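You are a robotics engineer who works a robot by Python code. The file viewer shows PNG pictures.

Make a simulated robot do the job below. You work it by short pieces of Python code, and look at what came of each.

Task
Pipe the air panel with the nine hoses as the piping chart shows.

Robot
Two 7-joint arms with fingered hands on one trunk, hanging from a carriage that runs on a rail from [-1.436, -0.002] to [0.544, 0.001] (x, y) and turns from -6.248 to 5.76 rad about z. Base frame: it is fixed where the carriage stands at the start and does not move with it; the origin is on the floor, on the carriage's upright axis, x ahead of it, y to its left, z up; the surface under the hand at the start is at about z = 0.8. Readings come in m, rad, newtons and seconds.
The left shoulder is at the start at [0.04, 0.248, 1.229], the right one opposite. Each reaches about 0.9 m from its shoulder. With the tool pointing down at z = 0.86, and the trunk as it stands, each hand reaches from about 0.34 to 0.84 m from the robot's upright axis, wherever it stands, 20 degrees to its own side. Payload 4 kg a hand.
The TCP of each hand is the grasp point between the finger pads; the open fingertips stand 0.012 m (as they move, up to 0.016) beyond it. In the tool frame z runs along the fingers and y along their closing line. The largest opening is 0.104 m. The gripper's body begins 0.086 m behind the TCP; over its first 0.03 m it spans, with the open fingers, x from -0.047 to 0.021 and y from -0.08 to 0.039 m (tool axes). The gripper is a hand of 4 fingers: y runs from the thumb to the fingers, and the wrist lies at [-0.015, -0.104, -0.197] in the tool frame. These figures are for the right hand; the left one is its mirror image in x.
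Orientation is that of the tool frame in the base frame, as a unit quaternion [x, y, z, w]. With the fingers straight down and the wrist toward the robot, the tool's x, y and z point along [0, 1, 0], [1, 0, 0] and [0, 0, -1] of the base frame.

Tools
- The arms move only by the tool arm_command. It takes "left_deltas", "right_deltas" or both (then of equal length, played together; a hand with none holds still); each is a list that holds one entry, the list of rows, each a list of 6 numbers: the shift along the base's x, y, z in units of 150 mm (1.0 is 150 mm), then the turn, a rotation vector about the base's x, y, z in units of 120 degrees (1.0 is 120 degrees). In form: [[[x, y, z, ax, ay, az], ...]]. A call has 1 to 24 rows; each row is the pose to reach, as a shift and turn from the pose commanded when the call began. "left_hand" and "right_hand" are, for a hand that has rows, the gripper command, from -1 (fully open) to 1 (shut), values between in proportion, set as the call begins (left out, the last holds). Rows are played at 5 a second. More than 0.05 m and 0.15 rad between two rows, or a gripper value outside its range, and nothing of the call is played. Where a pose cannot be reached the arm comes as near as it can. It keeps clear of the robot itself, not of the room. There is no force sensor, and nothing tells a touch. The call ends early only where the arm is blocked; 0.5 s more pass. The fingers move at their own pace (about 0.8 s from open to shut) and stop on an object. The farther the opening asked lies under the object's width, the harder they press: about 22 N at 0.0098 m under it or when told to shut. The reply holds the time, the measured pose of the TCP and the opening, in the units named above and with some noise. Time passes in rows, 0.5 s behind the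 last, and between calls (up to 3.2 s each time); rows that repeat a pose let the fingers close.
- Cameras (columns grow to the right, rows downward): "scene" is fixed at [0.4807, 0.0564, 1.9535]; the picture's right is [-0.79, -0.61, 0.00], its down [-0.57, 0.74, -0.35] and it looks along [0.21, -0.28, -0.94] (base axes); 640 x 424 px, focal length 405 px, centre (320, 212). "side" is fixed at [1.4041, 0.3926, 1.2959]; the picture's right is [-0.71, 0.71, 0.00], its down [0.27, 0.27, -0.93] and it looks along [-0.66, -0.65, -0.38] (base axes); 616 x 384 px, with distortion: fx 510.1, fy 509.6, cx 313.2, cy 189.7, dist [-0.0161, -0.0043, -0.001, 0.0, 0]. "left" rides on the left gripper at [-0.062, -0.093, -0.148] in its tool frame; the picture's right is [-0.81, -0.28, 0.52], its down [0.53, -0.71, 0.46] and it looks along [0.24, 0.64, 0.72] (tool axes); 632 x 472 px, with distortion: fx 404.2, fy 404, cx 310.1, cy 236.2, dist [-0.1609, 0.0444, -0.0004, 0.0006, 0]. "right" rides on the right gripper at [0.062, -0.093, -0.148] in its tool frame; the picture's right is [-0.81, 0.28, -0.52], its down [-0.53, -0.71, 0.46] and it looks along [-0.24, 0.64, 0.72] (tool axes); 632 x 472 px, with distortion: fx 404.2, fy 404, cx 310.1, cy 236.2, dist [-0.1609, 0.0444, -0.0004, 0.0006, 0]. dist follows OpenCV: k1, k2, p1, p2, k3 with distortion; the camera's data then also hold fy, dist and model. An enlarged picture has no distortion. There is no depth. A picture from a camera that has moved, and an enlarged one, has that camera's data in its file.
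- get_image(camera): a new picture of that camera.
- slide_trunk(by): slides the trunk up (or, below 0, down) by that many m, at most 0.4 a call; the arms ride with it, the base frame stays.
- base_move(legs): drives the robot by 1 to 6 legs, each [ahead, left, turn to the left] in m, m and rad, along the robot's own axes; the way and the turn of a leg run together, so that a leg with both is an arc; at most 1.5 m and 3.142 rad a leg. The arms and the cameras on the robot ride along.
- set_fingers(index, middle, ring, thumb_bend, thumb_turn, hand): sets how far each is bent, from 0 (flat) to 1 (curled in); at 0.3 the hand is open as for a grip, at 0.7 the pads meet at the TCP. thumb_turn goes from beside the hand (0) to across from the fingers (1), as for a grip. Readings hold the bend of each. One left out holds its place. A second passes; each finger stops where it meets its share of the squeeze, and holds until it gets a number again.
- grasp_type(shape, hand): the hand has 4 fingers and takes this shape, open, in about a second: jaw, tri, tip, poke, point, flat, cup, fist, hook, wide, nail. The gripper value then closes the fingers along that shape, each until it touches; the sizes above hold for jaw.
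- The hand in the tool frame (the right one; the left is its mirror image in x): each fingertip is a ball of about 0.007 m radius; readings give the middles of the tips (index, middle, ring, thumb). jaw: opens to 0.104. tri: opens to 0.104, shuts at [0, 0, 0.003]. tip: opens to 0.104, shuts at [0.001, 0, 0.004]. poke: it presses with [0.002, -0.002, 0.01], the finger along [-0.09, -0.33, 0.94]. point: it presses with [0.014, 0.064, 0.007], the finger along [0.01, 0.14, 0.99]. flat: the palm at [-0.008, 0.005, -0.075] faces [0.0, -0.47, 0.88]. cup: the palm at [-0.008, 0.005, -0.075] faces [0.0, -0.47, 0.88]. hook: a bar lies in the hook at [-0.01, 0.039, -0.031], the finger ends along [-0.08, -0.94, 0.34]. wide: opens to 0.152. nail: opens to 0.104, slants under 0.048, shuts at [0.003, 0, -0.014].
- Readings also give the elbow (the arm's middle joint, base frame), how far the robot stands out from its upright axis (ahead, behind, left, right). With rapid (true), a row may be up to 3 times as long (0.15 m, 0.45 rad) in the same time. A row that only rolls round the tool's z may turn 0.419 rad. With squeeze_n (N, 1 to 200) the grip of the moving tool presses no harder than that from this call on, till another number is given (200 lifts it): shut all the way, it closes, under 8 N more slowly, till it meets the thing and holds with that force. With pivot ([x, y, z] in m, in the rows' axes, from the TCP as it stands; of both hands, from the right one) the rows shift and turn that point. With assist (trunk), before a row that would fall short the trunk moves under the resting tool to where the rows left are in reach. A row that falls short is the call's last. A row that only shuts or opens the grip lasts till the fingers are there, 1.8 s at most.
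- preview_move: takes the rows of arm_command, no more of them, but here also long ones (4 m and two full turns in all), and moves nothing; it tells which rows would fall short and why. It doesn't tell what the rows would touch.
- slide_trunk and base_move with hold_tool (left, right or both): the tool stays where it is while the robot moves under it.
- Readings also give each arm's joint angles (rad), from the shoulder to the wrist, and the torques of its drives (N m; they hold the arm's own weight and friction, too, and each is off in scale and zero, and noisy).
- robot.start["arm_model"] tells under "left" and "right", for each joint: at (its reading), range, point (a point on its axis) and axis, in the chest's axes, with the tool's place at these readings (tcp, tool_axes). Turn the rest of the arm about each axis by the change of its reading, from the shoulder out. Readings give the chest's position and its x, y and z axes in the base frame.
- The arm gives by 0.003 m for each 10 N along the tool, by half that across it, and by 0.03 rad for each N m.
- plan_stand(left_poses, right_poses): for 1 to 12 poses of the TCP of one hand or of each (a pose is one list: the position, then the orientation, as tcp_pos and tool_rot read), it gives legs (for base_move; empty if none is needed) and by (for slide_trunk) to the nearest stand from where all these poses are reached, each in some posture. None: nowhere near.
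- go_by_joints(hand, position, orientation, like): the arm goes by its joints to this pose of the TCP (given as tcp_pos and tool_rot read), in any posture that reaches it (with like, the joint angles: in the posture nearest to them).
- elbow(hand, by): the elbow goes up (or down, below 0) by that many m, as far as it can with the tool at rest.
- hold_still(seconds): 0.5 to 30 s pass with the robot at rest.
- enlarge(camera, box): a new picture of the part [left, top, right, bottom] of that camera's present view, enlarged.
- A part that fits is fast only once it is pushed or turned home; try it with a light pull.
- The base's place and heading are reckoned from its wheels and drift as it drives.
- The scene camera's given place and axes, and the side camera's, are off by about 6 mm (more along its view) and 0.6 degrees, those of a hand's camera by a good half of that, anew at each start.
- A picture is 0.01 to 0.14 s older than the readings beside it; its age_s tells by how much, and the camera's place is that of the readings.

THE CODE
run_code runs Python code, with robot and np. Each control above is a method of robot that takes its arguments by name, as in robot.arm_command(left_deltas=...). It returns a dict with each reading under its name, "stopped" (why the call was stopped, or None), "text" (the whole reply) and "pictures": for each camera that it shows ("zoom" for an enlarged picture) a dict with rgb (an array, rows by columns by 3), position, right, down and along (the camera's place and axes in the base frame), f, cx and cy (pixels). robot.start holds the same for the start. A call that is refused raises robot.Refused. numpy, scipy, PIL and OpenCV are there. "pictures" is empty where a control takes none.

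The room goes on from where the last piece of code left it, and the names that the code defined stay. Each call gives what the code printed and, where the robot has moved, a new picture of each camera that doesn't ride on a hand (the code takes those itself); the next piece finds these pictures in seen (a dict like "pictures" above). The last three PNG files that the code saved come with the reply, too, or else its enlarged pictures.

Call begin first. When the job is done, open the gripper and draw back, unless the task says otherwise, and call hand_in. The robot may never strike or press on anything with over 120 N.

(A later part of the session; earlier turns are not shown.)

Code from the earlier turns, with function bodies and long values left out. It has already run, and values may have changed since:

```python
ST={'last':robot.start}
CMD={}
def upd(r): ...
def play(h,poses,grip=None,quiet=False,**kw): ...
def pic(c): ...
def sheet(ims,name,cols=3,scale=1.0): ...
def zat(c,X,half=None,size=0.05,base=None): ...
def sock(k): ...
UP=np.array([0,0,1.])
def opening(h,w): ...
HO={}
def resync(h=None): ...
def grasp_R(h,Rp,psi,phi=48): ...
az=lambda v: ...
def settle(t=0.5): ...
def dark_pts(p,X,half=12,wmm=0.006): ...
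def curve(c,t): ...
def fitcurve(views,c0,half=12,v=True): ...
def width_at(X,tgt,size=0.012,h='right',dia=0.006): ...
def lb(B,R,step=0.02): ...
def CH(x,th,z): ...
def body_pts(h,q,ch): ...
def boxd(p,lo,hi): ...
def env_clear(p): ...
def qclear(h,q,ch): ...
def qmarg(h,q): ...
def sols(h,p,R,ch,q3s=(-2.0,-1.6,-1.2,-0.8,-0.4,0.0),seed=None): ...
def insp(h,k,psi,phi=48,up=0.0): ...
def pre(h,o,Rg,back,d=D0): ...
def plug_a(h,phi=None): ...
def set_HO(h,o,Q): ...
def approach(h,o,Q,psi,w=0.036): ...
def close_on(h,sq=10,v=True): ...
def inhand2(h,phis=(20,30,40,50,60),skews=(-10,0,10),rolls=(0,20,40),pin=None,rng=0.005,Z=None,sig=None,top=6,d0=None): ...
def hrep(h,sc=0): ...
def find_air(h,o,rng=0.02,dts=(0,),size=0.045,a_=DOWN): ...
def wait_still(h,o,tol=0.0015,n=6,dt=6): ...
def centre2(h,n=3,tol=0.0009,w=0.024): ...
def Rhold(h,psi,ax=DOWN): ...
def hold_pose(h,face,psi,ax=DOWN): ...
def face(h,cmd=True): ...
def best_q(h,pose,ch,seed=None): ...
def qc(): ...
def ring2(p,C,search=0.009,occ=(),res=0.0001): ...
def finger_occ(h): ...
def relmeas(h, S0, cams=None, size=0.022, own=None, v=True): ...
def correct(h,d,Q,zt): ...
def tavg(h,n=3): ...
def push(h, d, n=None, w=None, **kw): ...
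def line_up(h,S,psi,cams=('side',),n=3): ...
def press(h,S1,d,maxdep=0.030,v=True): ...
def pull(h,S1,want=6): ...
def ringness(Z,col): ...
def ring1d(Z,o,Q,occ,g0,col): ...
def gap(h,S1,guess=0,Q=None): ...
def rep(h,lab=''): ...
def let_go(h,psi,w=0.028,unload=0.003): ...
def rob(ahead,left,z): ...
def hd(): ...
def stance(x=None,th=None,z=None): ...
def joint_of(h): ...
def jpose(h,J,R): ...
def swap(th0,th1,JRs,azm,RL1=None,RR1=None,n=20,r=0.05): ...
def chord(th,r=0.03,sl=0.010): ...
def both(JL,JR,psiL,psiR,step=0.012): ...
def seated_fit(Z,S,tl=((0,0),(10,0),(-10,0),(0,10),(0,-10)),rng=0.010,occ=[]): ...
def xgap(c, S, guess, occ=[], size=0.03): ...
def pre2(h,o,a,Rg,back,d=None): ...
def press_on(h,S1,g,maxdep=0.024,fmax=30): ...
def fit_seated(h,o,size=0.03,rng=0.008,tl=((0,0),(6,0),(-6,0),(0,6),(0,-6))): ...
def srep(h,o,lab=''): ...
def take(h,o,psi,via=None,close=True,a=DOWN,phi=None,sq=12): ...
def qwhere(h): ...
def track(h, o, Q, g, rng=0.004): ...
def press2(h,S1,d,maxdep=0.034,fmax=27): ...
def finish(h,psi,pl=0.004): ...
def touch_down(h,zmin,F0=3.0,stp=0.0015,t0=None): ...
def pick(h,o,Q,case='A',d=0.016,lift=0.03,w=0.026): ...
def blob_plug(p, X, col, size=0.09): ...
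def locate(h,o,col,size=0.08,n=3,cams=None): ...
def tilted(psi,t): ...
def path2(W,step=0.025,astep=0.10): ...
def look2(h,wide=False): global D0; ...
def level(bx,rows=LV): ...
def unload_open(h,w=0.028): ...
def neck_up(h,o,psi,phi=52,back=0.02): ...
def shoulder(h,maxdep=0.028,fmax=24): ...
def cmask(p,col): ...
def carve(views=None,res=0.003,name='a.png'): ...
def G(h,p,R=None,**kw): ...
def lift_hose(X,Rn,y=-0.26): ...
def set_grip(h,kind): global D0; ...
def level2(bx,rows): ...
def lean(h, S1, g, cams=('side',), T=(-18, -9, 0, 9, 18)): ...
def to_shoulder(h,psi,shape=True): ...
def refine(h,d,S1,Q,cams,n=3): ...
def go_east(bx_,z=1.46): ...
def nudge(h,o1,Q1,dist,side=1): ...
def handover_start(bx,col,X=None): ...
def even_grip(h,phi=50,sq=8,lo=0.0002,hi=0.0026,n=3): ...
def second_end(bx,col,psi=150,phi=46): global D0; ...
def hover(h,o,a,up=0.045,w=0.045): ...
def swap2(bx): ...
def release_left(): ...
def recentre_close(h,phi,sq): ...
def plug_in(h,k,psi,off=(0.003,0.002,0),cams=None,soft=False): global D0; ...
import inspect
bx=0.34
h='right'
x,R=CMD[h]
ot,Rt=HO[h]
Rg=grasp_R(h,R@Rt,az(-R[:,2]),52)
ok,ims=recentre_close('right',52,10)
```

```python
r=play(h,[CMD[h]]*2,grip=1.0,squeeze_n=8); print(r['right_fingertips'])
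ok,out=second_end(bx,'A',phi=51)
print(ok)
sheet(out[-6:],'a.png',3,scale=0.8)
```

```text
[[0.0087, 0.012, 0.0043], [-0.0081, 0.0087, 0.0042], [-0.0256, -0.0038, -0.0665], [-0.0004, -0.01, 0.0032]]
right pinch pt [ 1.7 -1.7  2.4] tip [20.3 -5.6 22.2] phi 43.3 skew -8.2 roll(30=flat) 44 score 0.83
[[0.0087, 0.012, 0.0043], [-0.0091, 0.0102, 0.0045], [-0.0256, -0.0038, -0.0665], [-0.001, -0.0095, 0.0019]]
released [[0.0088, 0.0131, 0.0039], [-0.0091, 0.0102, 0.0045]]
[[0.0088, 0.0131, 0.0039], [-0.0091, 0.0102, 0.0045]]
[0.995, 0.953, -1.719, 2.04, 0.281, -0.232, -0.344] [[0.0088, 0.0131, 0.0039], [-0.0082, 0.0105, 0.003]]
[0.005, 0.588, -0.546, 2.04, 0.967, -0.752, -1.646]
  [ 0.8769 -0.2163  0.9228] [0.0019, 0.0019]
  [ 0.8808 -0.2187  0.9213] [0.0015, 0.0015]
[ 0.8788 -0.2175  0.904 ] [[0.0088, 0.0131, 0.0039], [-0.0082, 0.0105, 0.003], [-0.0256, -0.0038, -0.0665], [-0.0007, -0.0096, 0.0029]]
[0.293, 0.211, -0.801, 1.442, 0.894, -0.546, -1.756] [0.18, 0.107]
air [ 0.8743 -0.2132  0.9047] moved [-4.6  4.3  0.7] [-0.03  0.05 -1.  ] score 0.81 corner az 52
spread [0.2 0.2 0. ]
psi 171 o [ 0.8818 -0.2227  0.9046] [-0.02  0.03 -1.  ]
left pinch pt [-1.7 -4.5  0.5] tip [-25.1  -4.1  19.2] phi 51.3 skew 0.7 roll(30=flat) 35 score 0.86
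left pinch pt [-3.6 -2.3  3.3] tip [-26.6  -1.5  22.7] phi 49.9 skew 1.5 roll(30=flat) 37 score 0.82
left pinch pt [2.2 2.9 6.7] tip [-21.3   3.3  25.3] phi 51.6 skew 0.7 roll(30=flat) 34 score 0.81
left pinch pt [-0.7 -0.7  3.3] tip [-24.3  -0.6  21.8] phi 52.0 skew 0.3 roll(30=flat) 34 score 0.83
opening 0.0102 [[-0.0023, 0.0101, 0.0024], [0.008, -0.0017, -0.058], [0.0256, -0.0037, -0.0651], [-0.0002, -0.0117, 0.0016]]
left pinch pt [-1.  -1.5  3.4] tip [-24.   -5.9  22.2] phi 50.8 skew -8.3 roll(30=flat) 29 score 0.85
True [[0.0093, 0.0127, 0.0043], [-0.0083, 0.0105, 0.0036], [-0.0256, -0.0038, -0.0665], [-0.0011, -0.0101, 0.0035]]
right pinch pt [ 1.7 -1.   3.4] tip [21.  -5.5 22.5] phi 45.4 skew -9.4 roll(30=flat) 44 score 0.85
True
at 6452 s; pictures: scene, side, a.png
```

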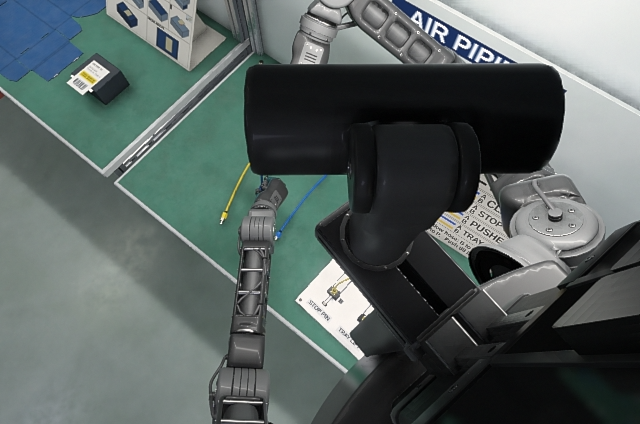

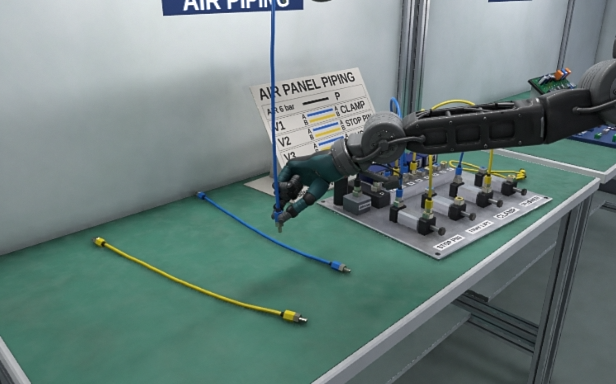

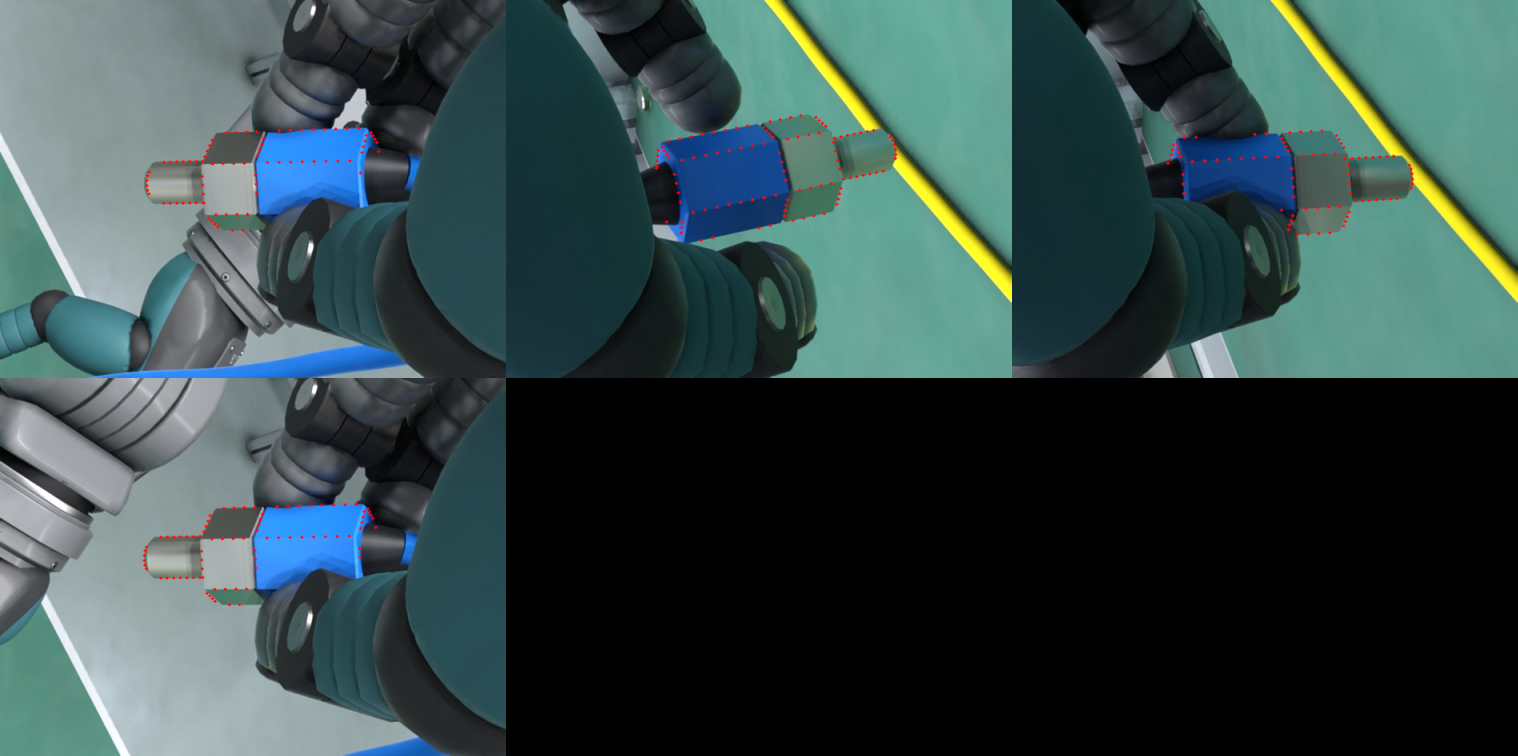

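```python
r=play('right',[CMD['right']]*2,grip=1.0,squeeze_n=7)
r=level2(bx,[([0.55,-0.12,1.02],162,0,[0.48,-0.31,1.25],205,15),([0.52,-0.06,1.09],148,0,[0.51,-0.34,1.19],195,5),([0.46,-0.06,1.16],138,0,[0.515,-0.295,1.15],180,0)])
ims=[look2('right'),look2('left')]; print(r['right_fingertips'],r['left_fingertips'],r['right_joint angles'],r['left_joint angles'],qwhere('right'))
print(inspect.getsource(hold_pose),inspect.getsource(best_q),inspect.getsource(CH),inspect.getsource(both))
sheet(ims,'a.png',2,scale=0.8)
```

```text
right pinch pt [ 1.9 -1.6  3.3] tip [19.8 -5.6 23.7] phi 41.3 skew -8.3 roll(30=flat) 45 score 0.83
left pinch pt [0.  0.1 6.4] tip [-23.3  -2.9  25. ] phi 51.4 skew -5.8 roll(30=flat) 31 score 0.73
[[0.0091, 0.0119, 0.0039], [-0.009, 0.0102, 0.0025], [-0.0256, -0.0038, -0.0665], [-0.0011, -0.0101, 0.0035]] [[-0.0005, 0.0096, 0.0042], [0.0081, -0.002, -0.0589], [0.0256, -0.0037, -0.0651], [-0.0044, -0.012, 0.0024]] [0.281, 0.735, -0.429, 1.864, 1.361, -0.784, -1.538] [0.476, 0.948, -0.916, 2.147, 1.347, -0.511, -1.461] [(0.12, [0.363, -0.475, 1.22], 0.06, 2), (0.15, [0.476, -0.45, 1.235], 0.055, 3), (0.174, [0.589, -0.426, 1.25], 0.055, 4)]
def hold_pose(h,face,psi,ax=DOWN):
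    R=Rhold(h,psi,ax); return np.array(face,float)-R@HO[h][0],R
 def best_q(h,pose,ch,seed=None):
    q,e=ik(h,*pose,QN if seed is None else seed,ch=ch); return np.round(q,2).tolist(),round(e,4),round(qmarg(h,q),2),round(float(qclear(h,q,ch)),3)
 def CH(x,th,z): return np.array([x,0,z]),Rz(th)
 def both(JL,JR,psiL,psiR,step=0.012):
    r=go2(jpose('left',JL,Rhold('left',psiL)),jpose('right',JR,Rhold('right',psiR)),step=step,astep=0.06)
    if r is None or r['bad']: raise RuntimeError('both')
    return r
at 6458 s; pictures: scene, side, a.png
```

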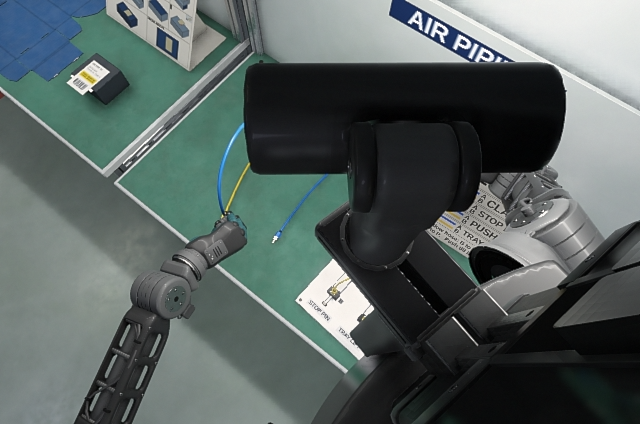

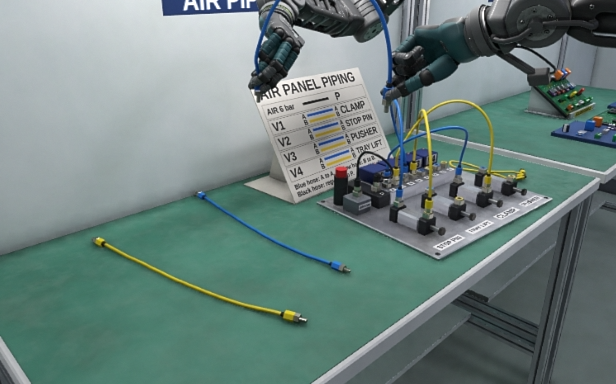

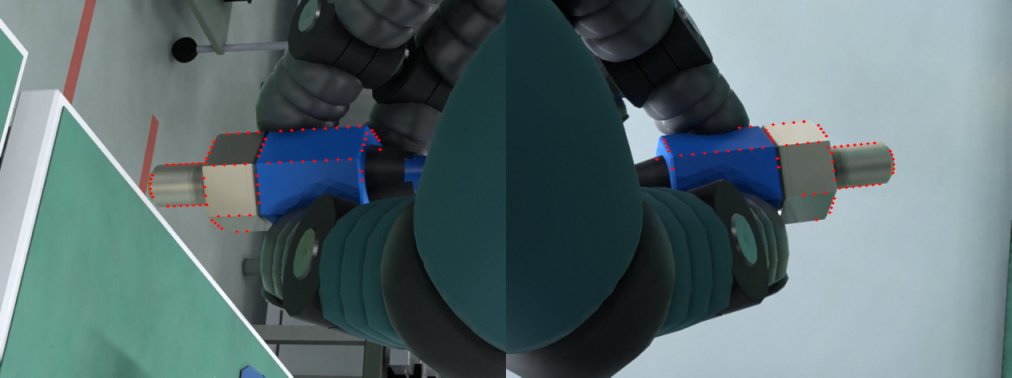

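```python
for x_,th_ in ((-0.18,-14),(-0.21,-14),(-0.18,-22)):
    ch=CH(x_,th_,1.33)
    print(x_,th_,best_q('right',hold_pose('right',sock('V3A')+UP*0.01,178),ch),best_q('left',hold_pose('left',[0.25,-0.09,0.95],145),ch),best_q('left',hold_pose('left',sock('PA')+UP*0.01,145),ch))
both([bx+0.46,-0.06,1.16],[bx+0.515,-0.295,1.15],150,180)
r=upd(robot.elbow(hand='right',by=-0.04)); resync('right'); print(r['right_elbow'],r['right_joint angles'],qwhere('right'))
ims=[look2('right'),look2('left')]; print(ST['last']['left_fingertips'])
```

```text
-0.18 -14 ([0.25, 0.58, -0.52, 1.57, 1.36, -0.69, -1.76], np.float64(0.0), 0.94, 0.053) ([0.04, 0.59, -0.62, 2.14, 0.91, -0.71, -1.48], np.float64(0.0), 0.37, 0.183) ([0.04, 0.33, -0.79, 1.85, 0.7, -0.57, -1.53], np.float64(0.0), 0.66, 0.08)
-0.21 -14 ([0.34, 0.52, -0.55, 1.46, 1.38, -0.71, -1.79], np.float64(0.0), 0.92, 0.053) ([0.11, 0.58, -0.62, 2.06, 0.99, -0.71, -1.53], np.float64(0.0), 0.45, 0.183) ([0.11, 0.33, -0.78, 1.79, 0.79, -0.57, -1.58], np.float64(0.0002), 0.72, 0.08)
-0.18 -22 ([0.39, 0.43, -0.63, 1.44, 1.35, -0.76, -1.82], np.float64(0.0), 0.83, 0.053) ([-0.13, 0.7, -0.49, 2.23, 0.84, -0.62, -1.38], np.float64(0.0), 0.28, 0.183) ([-0.08, 0.4, -0.68, 1.94, 0.61, -0.54, -1.44], np.float64(0.0001), 0.57, 0.08)
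[0.3784, -0.4334, 1.1856] [0.257, 0.555, -0.274, 1.843, 1.236, -1.033, -1.532] [(0.136, [0.377, -0.433, 1.188], 0.06, 2), (0.169, [0.489, -0.422, 1.218], 0.055, 3), (0.189, [0.601, -0.411, 1.247], 0.055, 4)]
right pinch pt [ 2.2 -1.7  2.8] tip [20.5 -6.7 22.8] phi 42.5 skew -10.4 roll(30=flat) 43 score 0.84
left pinch pt [-1.5 -2.2  3.3] tip [-24.1  -3.6  23. ] phi 48.9 skew -2.7 roll(30=flat) 31 score 0.76
[[-0.0005, 0.0096, 0.0042], [0.0081, -0.002, -0.0589], [0.0256, -0.0037, -0.0651], [0.0008, -0.0113, 0.0022]]
at 6464 s; pictures: scene, side, 9782_zoom.png, 9784_zoom.png
```

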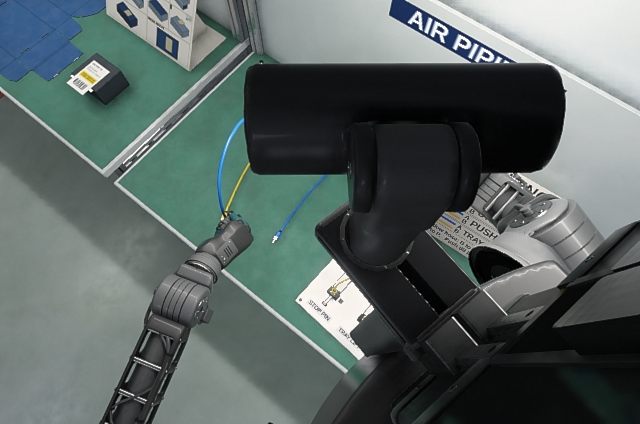

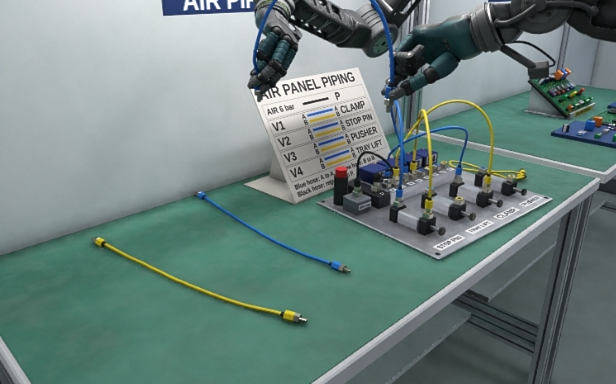

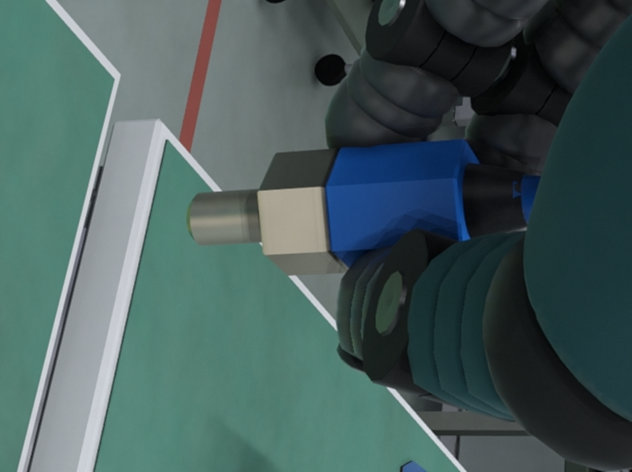

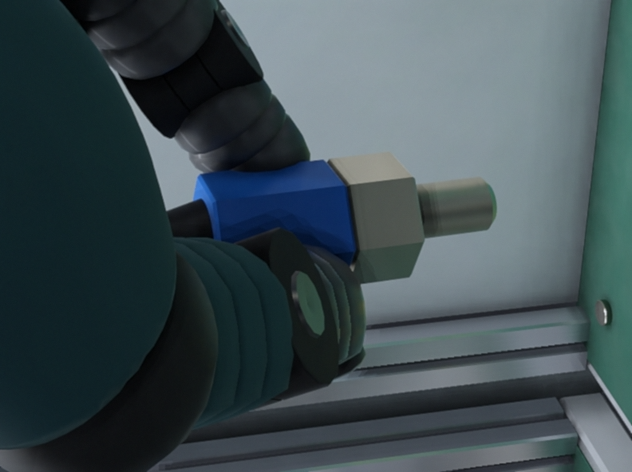

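```python
stance(-0.21); print(qwhere('right'))
stance(None,None,1.33)
r=both([0.24,-0.06,0.98],[0.31,-0.298,0.96],150,178); print(r['right_joint angles'],r['left_joint angles'],r['right_elbow'],qc())
ims=[look2('right'),look2('left')]
sheet(ims+[zat('side',[0.33,-0.25,0.95],70),pic('left'),pic('right')],'a.png',3,scale=0.8)
```

```text
stance [-0.206, 0.0006, -0.249] 1.4505 [0.341, 0.077]
[(0.077, [-0.173, -0.436, 1.188], 0.06, 2), (0.085, [-0.061, -0.426, 1.217], 0.055, 3), (0.135, [-0.19, -0.38, 1.266], 0.06, 1)]
stance [-0.206, 0.0006, -0.249] 1.3295 [0.239, 0.077]
[0.169, 0.497, -0.297, 1.731, 1.232, -0.871, -1.663] [0.339, 0.869, -0.937, 2.152, 0.787, -0.534, -1.073] [-0.1899, -0.4132, 1.0492] [0.194, 0.062]
right pinch pt [ 3.3 -2.3  1.1] tip [22.4 -8.3 20.1] phi 45.1 skew -12.4 roll(30=flat) 41 score 0.81
left pinch pt [-1.5 -2.3  2.7] tip [-24.2  -4.4  22.2] phi 49.3 skew -4.0 roll(30=flat) 31 score 0.77
at 6479 s; pictures: scene, side, a.png
```

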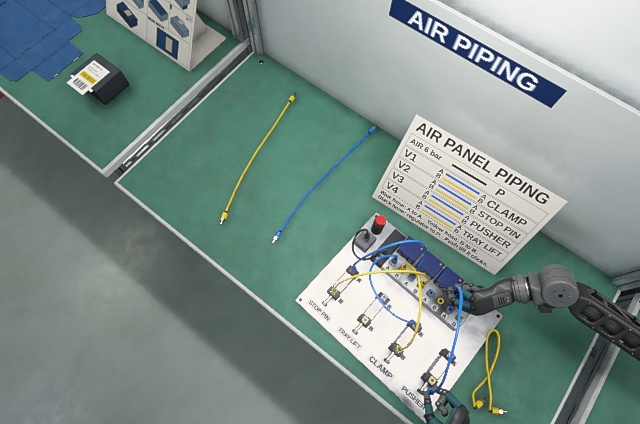

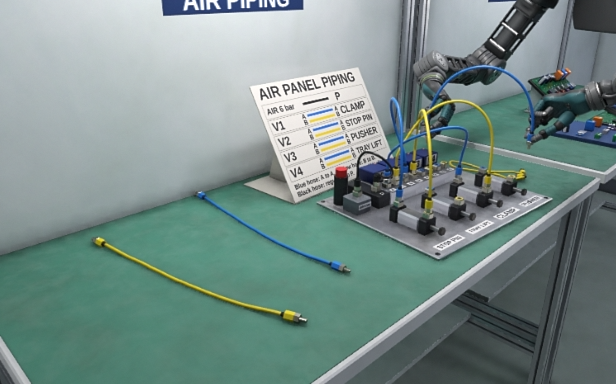

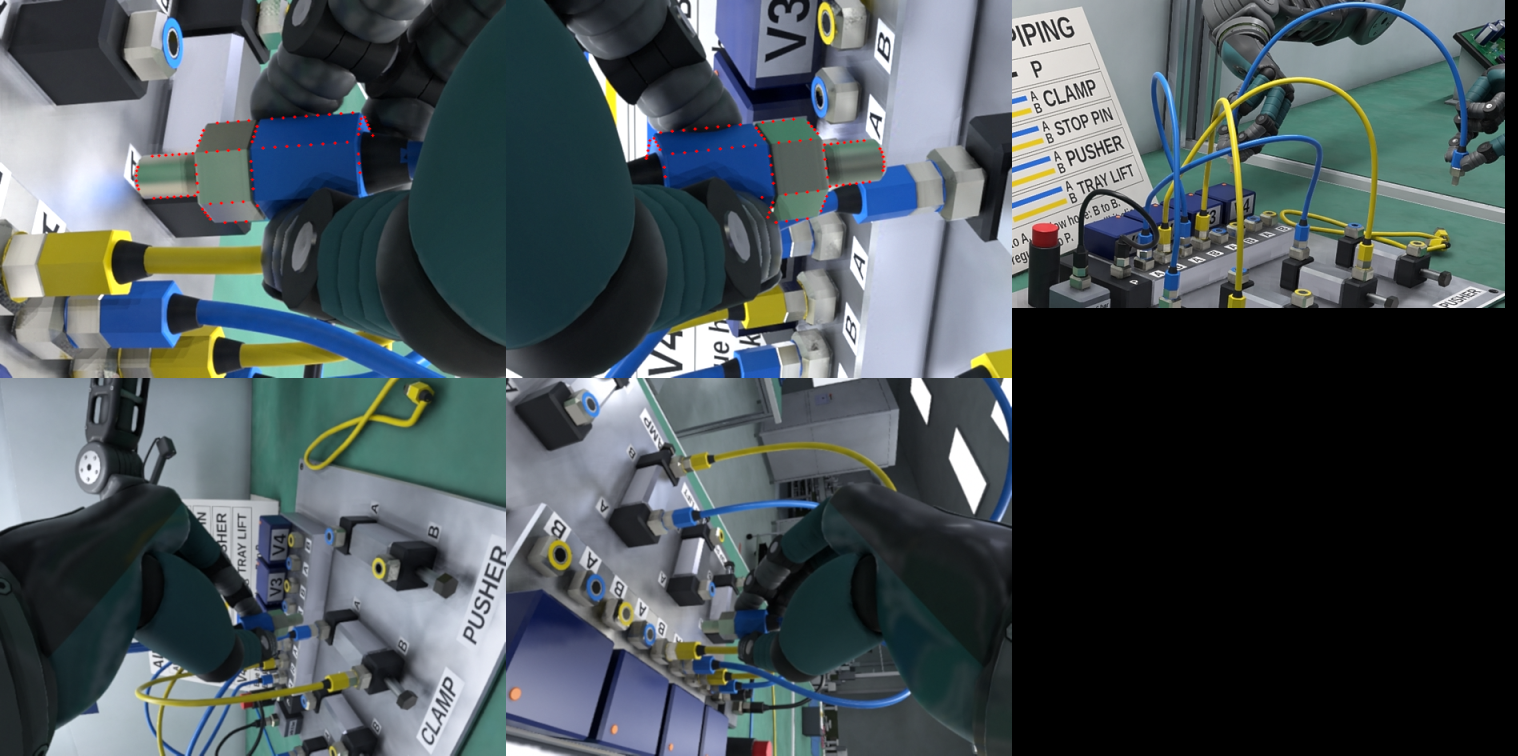

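```python
st,S1,d=plug_in('right','V3A',178,soft=True)
print(st,S1,d,ST['last']['right_fingertips'])
```

```text
right pinch pt [ 3.3 -2.1  1.3] tip [22.7 -8.3 19.8] phi 46.2 skew -13.1 roll(30=flat) 41 score 0.83
 own d [-0.2  5.2  6.2] ring 0.98 1.008 tilt [-1.1 -0.4]
  side d [-1.   4.4  5.3] ring 0.7 plug 0.64 
  left d [0.3 5.8 5.8] ring 0.97 plug 0.63 
 fused d [0.4 5.5 5.9] n 3
right pinch pt [ 3.4 -2.3  1.1] tip [22.8 -8.4 19.6] phi 46.1 skew -12.9 roll(30=flat) 41 score 0.88
 own d [-0.5 -0.1  3.3] ring 0.95 1.017 tilt [0.  0.4]
  side d [-2.2 -1.4  2.5] ring 0.69 plug 0.61 
  left d [-0.4  0.1  3.1] ring 0.93 plug 0.81 
 fused d [-0.3 -0.1  3.2] n 3
socket off [4.5 0.9 0. ]
in 5 F [ 0.4 -0.   0.7] moved [ 1.6 -1.  -3.7] gap 10.4 0.83 0.75 tilt [1.5 1.6] slip 0.1
in 9 F [-1.   0.1  6.7] moved [ 0.2  0.4 -6.9] gap 8.3 0.83 0.69 tilt [2.4 1. ] slip -0.6
in 13 F [-1.2 -0.5  7.7] moved [  2.6   0.1 -11.1] gap 6.0 0.8 0.63 tilt [-0.3  0.9] slip -1.7
in 17 F [-0.5 -0.4  8.8] moved [  1.5  -0.7 -11.8] gap 5.3 0.81 0.5 tilt [-0.9 -0. ] slip -4.3
in
in [ 0.3449 -0.2833  0.8527] [-0.0003 -0.0001  0.0032] [[0.0091, 0.0119, 0.0039], [-0.0088, 0.0096, 0.0029], [-0.0256, -0.0038, -0.0665], [-0.0037, -0.0079, 0.002]]
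at 6491 s; pictures: scene, side, a.png
```

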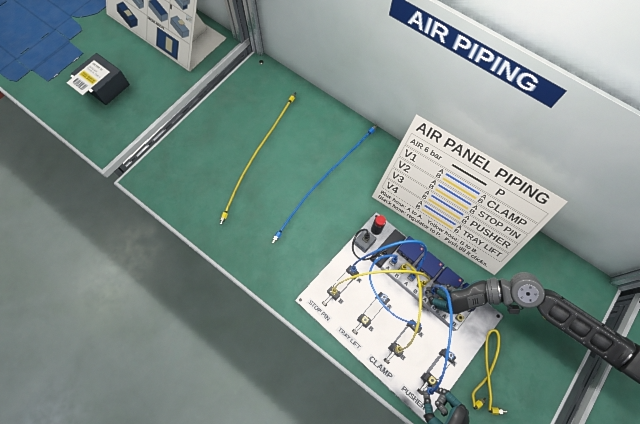

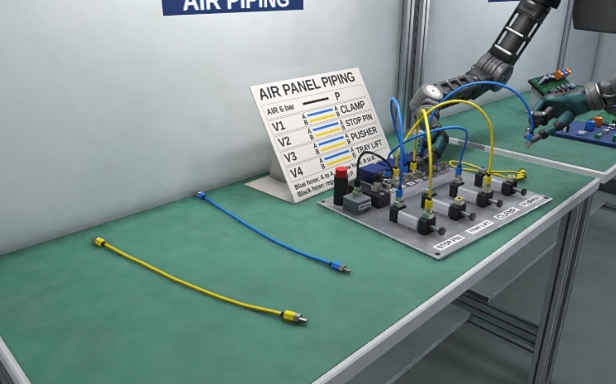

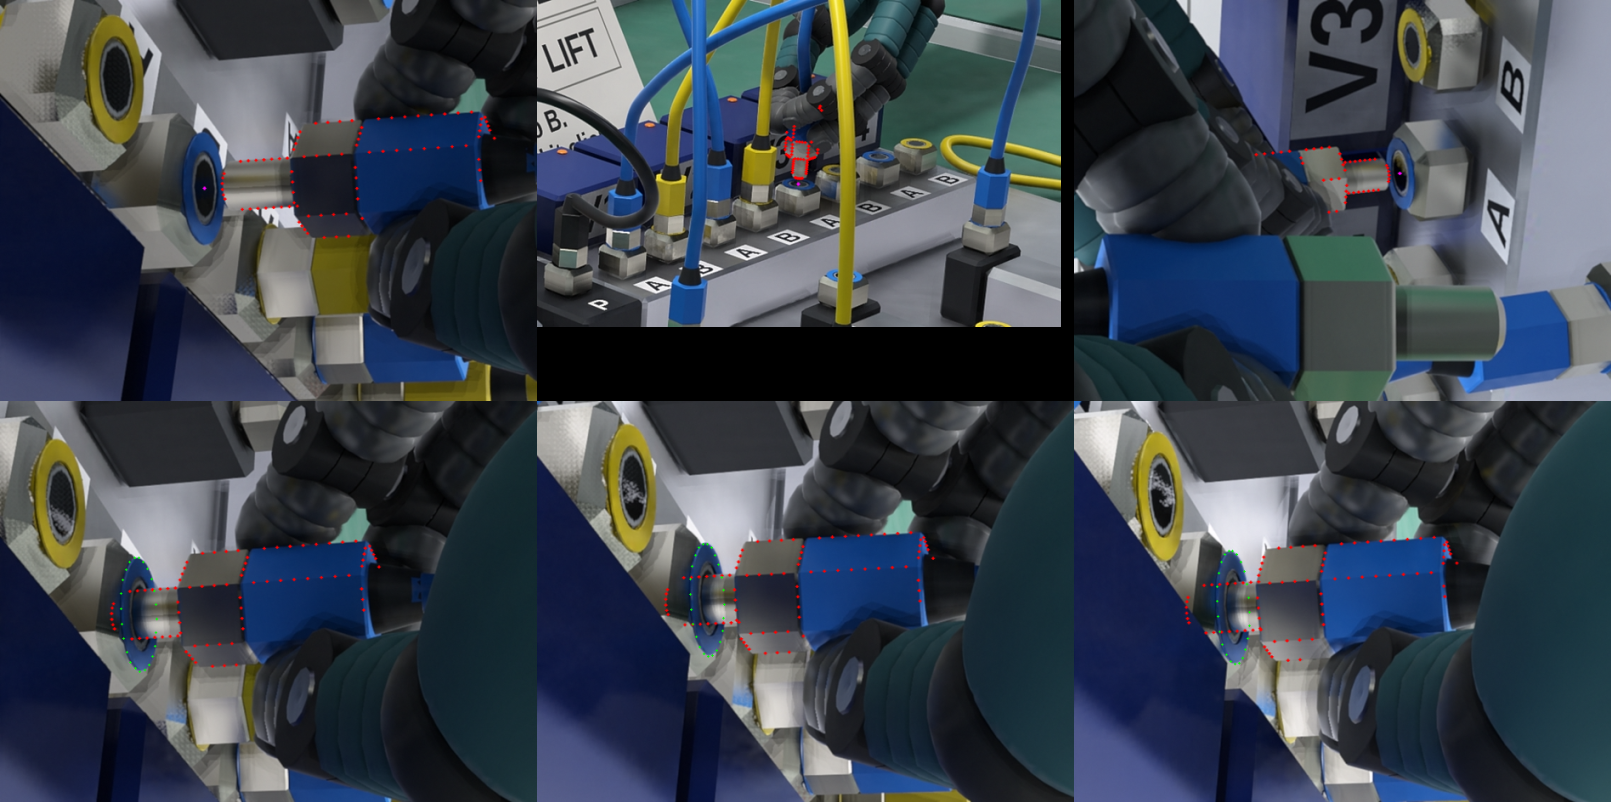

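```python
r=to_shoulder('right',176)
st,ims=shoulder('right',fmax=28)
sheet(ims[-3:],'a.png',3,scale=0.85)
```

```text
plug [ 0.3446 -0.2838  0.8603] tilt [-2.   0.2] 0.85 gap 6.0 0.87 neck in tool [-5.8  4.5 23.9]
 plug [ 0.344  -0.2842  0.8604] tilt [-2.2  0.2] 0.83 gap 6.0 0.87 neck in tool [ 0.3 -2.3  4.2]
in 7 F [-1.7 -0.3  5.3] moved [ 0.6 -0.7 -2.8] gap 5.5 0.89 0.75 tilt [-6.2  3. ] neck [-2.4 -4.7  3.5] spread 16.4
in 10 F [-2.6 -1.3 11.4] moved [ 0.2 -0.3 -4. ] gap 5.6 0.9 0.78 tilt [-6.7  2.5] neck [-2.7 -5.4  1.9] spread 17.2
in 14 F [-1.1 -0.2 14.3] moved [ 0.1 -0.1 -4.4] gap 5.5 0.9 0.79 tilt [-7.3  1.9] neck [-3.2 -5.   2.2] spread 17.2
in 17 F [ 1.8 -0.3 18.1] moved [ 0.3  1.5 -4.2] gap 5.4 0.91 0.8 tilt [-6.4  0.9] neck [-3.4 -5.2  1. ] spread 17.2
in 20 F [ 2.5  0.3 14.2] moved [-3.4  1.3 -9.9] gap 0.3 0.93 0.8 tilt [-1.1  0.1] neck [-3.4 -4.7  1.8] spread 17.2
in 24 F [-2.  -1.2 21.4] moved [ -3.8   1.9 -10.7] gap 0.2 0.94 0.78 tilt [-0.5  0.3] neck [-3.5 -4.8  1. ] spread 17.2
home
at 6518 s; pictures: scene, side, a.png
```

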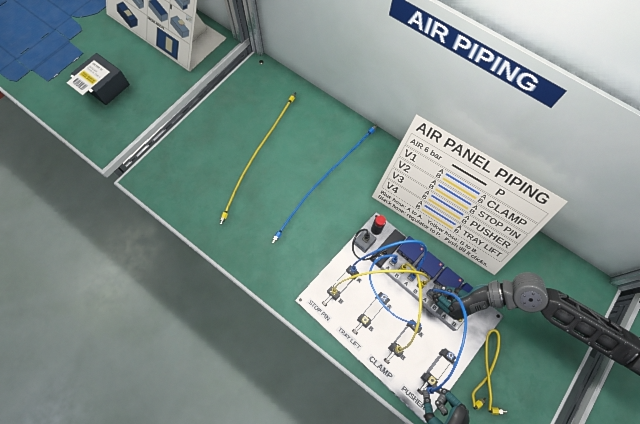

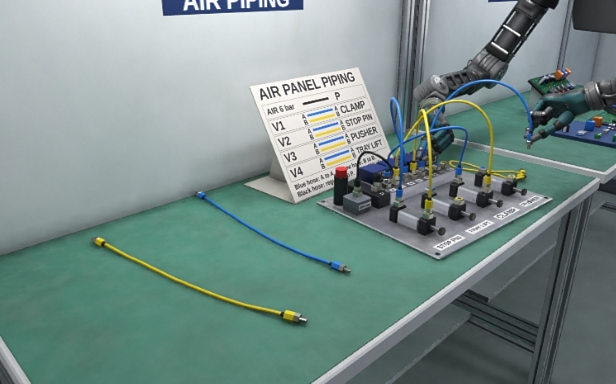

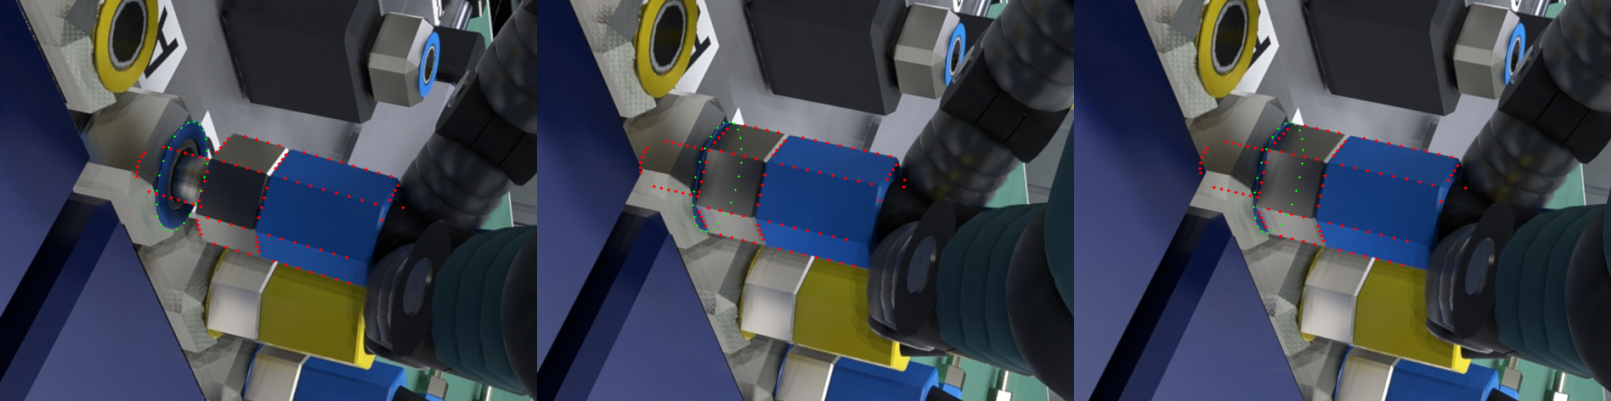

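```python
ok,ims=finish('right',176,pl=0.005); print(ok)
r=G('right',[0.24,-0.325,0.96],step=0.012); print(r['right_elbow'],qwhere('right'))
ims.append(look2('left'))
p,R=jpose('left',sock('PA')+[0.003,0.01,0.075],Rhold('left',150)); r=G('left',p,R,step=0.012); print(r['left_joint angles'],qc())
ims.append(look2('left'))
sheet(ims+[pic('left'),pic('right')],'a.png',3,scale=0.8)
```

```text
pull F [-2.9  1.  -6.1] gap 0.2 0.86 0.74 tilt [-0.5  2. ]
free gap -0.1 0.83 0.74 tilt [-4.5  0.1]
True
[-0.2661, -0.4478, 1.0723] [(0.043, [-0.263, -0.447, 1.072], 0.06, 2), (0.073, [-0.147, -0.437, 1.079], 0.055, 3), (0.093, [-0.031, -0.427, 1.087], 0.055, 4)]
left pinch pt [-1.7 -2.8  2.1] tip [-25.1  -4.3  20.9] phi 51.2 skew -2.8 roll(30=flat) 31 score 0.81
[0.314, 0.487, -1.016, 1.901, 0.487, -0.559, -1.035] [0.106, 0.043]
left pinch pt [-1.4 -2.1  3.4] tip [-24.8  -3.8  22.1] phi 51.4 skew -3.2 roll(30=flat) 31 score 0.81
at 6533 s; pictures: scene, side, a.png
```

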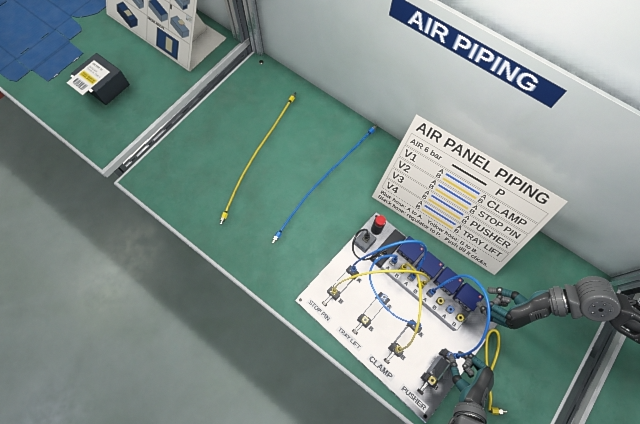

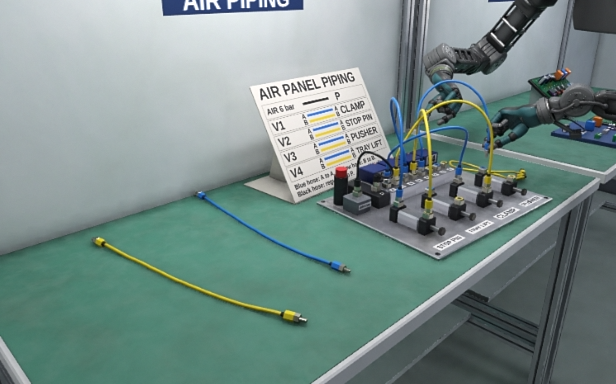

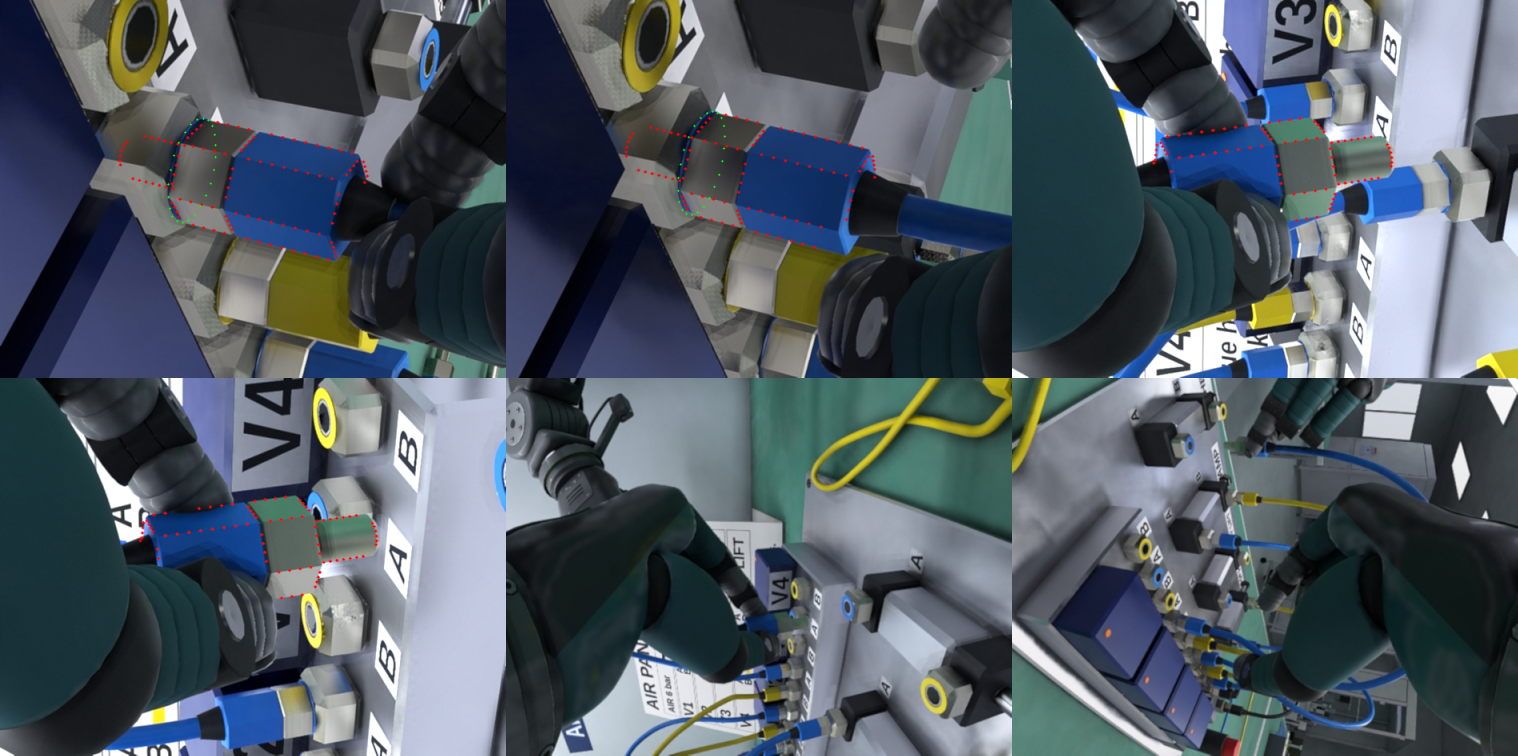

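```python
r=G('right',[0.20,-0.36,0.98],step=0.012); r=upd(robot.elbow(hand='right',by=-0.03)); resync('right'); print(r['right_elbow'],qwhere('right'))
ims=[zat('scene',[0.28,-0.24,0.95],70)]
for ps in (175,125):
    p,R=jpose('left',sock('PA')+[0.003,0.005,0.06],Rhold('left',ps)); r=G('left',p,R,step=0.012,astep=0.08); settle(1); print(r['left_joint angles'],qc(),r['left_fingertips'])
    ims.append(zat('scene',[0.28,-0.24,0.95],70))
ims.append(look2('left'))
sheet(ims,'a.png',2,scale=0.9)
```

```text
[-0.2988, -0.4264, 1.0647] [(0.035, [-0.3, -0.425, 1.065], 0.06, 2), (0.066, [-0.07, -0.443, 1.097], 0.055, 4), (0.088, [-0.185, -0.434, 1.081], 0.055, 3)]
[-0.028, 0.15, -0.82, 1.864, -0.284, -0.695, -0.663] [0.117, 0.034] [[-0.0007, 0.0106, 0.0032], [0.0081, -0.002, -0.0589], [0.0256, -0.0037, -0.0651], [-0.0013, -0.0118, 0.0025]]
[0.901, 0.614, -1.583, 1.705, 1.819, -0.304, -2.047] [0.089, 0.033] [[-0.0007, 0.0106, 0.0032], [0.0081, -0.002, -0.0589], [0.0256, -0.0037, -0.0651], [-0.0013, -0.0118, 0.0025]]
left pinch pt [-1.2 -1.3  4.1] tip [-24.8  -3.2  22.4] phi 52.2 skew -3.7 roll(30=flat) 32 score 0.79
at 6541 s; pictures: scene, side, a.png
```

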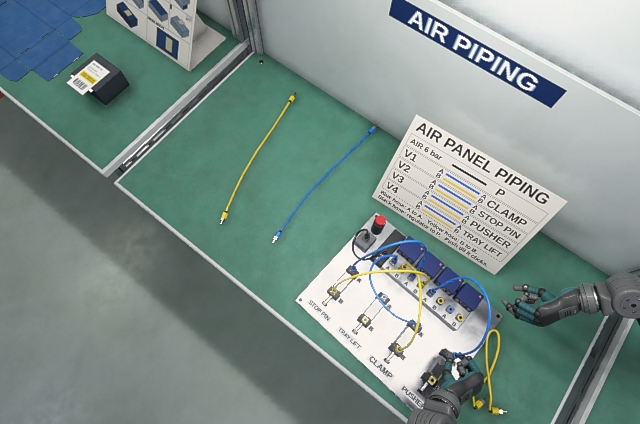

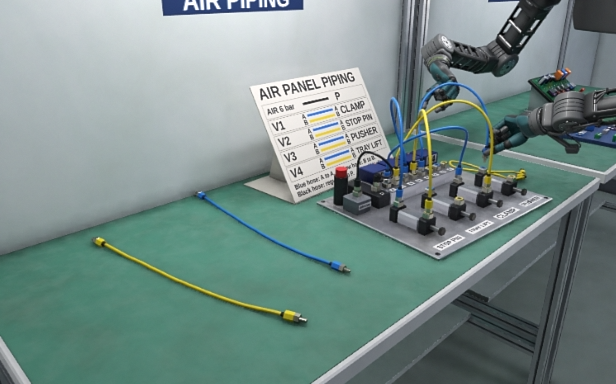

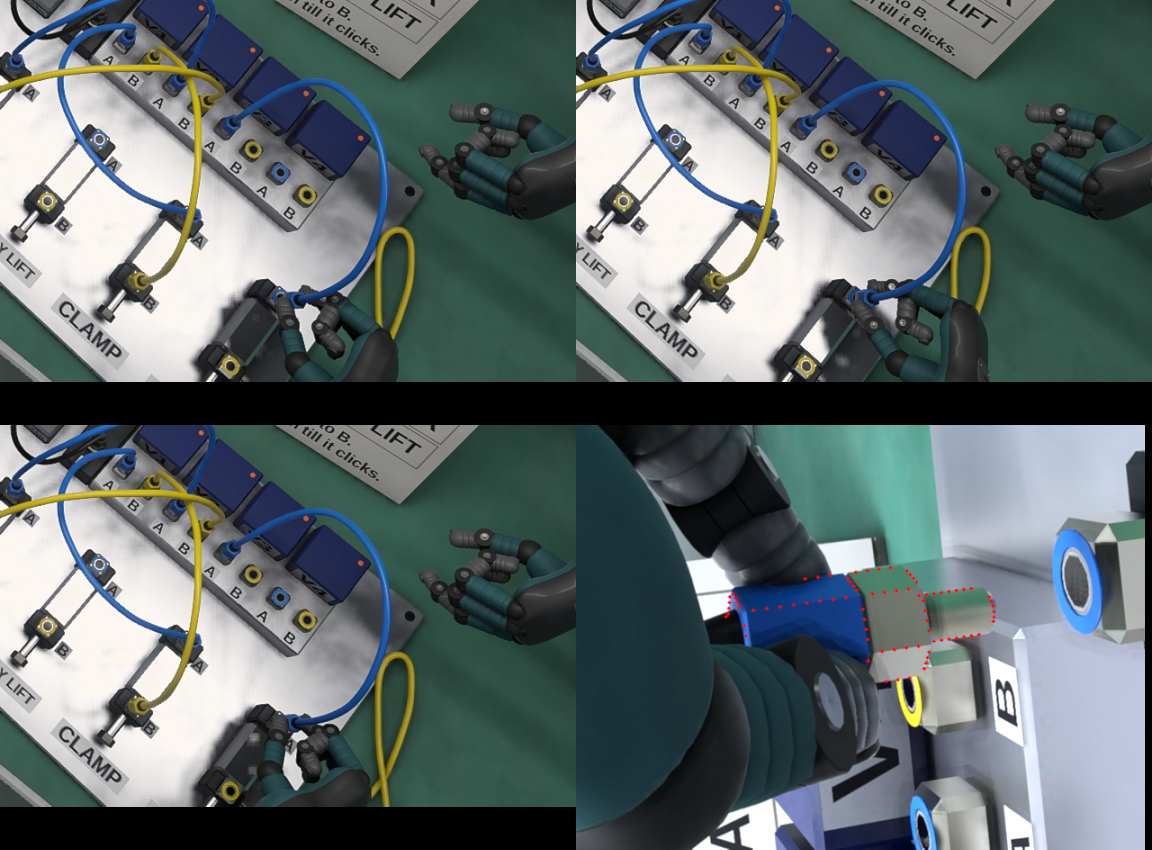

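```python
p,R=jpose('left',sock('PA')+[0.003,0.005,0.06],Rhold('left',150)); r=G('left',p,R,step=0.012,astep=0.08); print(r['left_joint angles'])
r=G('right',[0.24,-0.36,0.98],step=0.012); print(qwhere('right'))
st,S1,d=plug_in('left','PA',150,off=(0.002,0.002,0))
print(st,S1,d)
```

```text
[0.333, 0.497, -1.07, 1.859, 0.422, -0.475, -0.965]
[(0.029, [-0.261, -0.426, 1.057], 0.06, 2), (0.075, [-0.146, -0.434, 1.075], 0.055, 3), (0.078, [-0.031, -0.443, 1.094], 0.055, 4)]
left pinch pt [-1.6 -1.4  3.2] tip [-25.4  -3.6  21.4] phi 52.5 skew -4.3 roll(30=flat) 31 score 0.81
 own d [-0.7  2.4 10.1] ring 0.99 0.985 tilt [0.3 0.4]
  side d [ 0.4 -0.6  9.1] ring 0.6 plug 0.68 
  right d [ 0.3 -1.7 10.6] ring 0.99 plug 0.76 
 fused d [1.  0.  9.2] n 3
left pinch pt [-1.4 -1.1  3.6] tip [-24.8  -3.   22.2] phi 51.5 skew -3.6 roll(30=flat) 31 score 0.81
 own d [-0.6  1.4  2.9] ring 0.98 0.978 tilt [ 1.  -0.7]
  side d [-0.5  0.1  1.9] ring 0.59 plug 0.68 
  right d [-0.7 -1.3  3.9] ring 0.83 plug 0.76 
 fused d [0.1 0.5 2.5] n 3
socket off [-0.9  4.3  0. ]
in 5 F [-2.   3.6  5.5] moved [ 1.  -0.1 -4.7] gap 8.3 0.7 0.84 tilt [-0.8  1.4] slip -0.8
in 9 F [-1.7  2.3  7.9] moved [-1.  -0.4 -6.4] gap 7.5 0.76 0.81 tilt [2.1 1.7] slip -1.1
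in 13 F [-5.2  6.9 12.8] moved [-0.5 -0.1 -9.5] gap 5.6 0.79 0.82 tilt [0.4 1.5] slip -1.3
in 17 F [-6.2  8.6 19. ] moved [ -0.2   0.1 -11. ] gap 4.5 0.8 0.8 tilt [0.3 2.8] slip -2.0
in 21 F [-7.5  9.4 19.8] moved [  0.2   0.3 -15.7] gap -0.1 0.85 0.75 tilt [-0.5  1.3] slip -1.8
in 24 F [-8.2  8.6 22.7] moved [  0.5   0.8 -16.1] gap -0.6 0.76 0.77 tilt [-0.3  0.8] slip -1.4
home
home [ 0.2147 -0.1747  0.8546] [0.0001 0.0005 0.0025]
at 6556 s; pictures: scene, side, a.png
```

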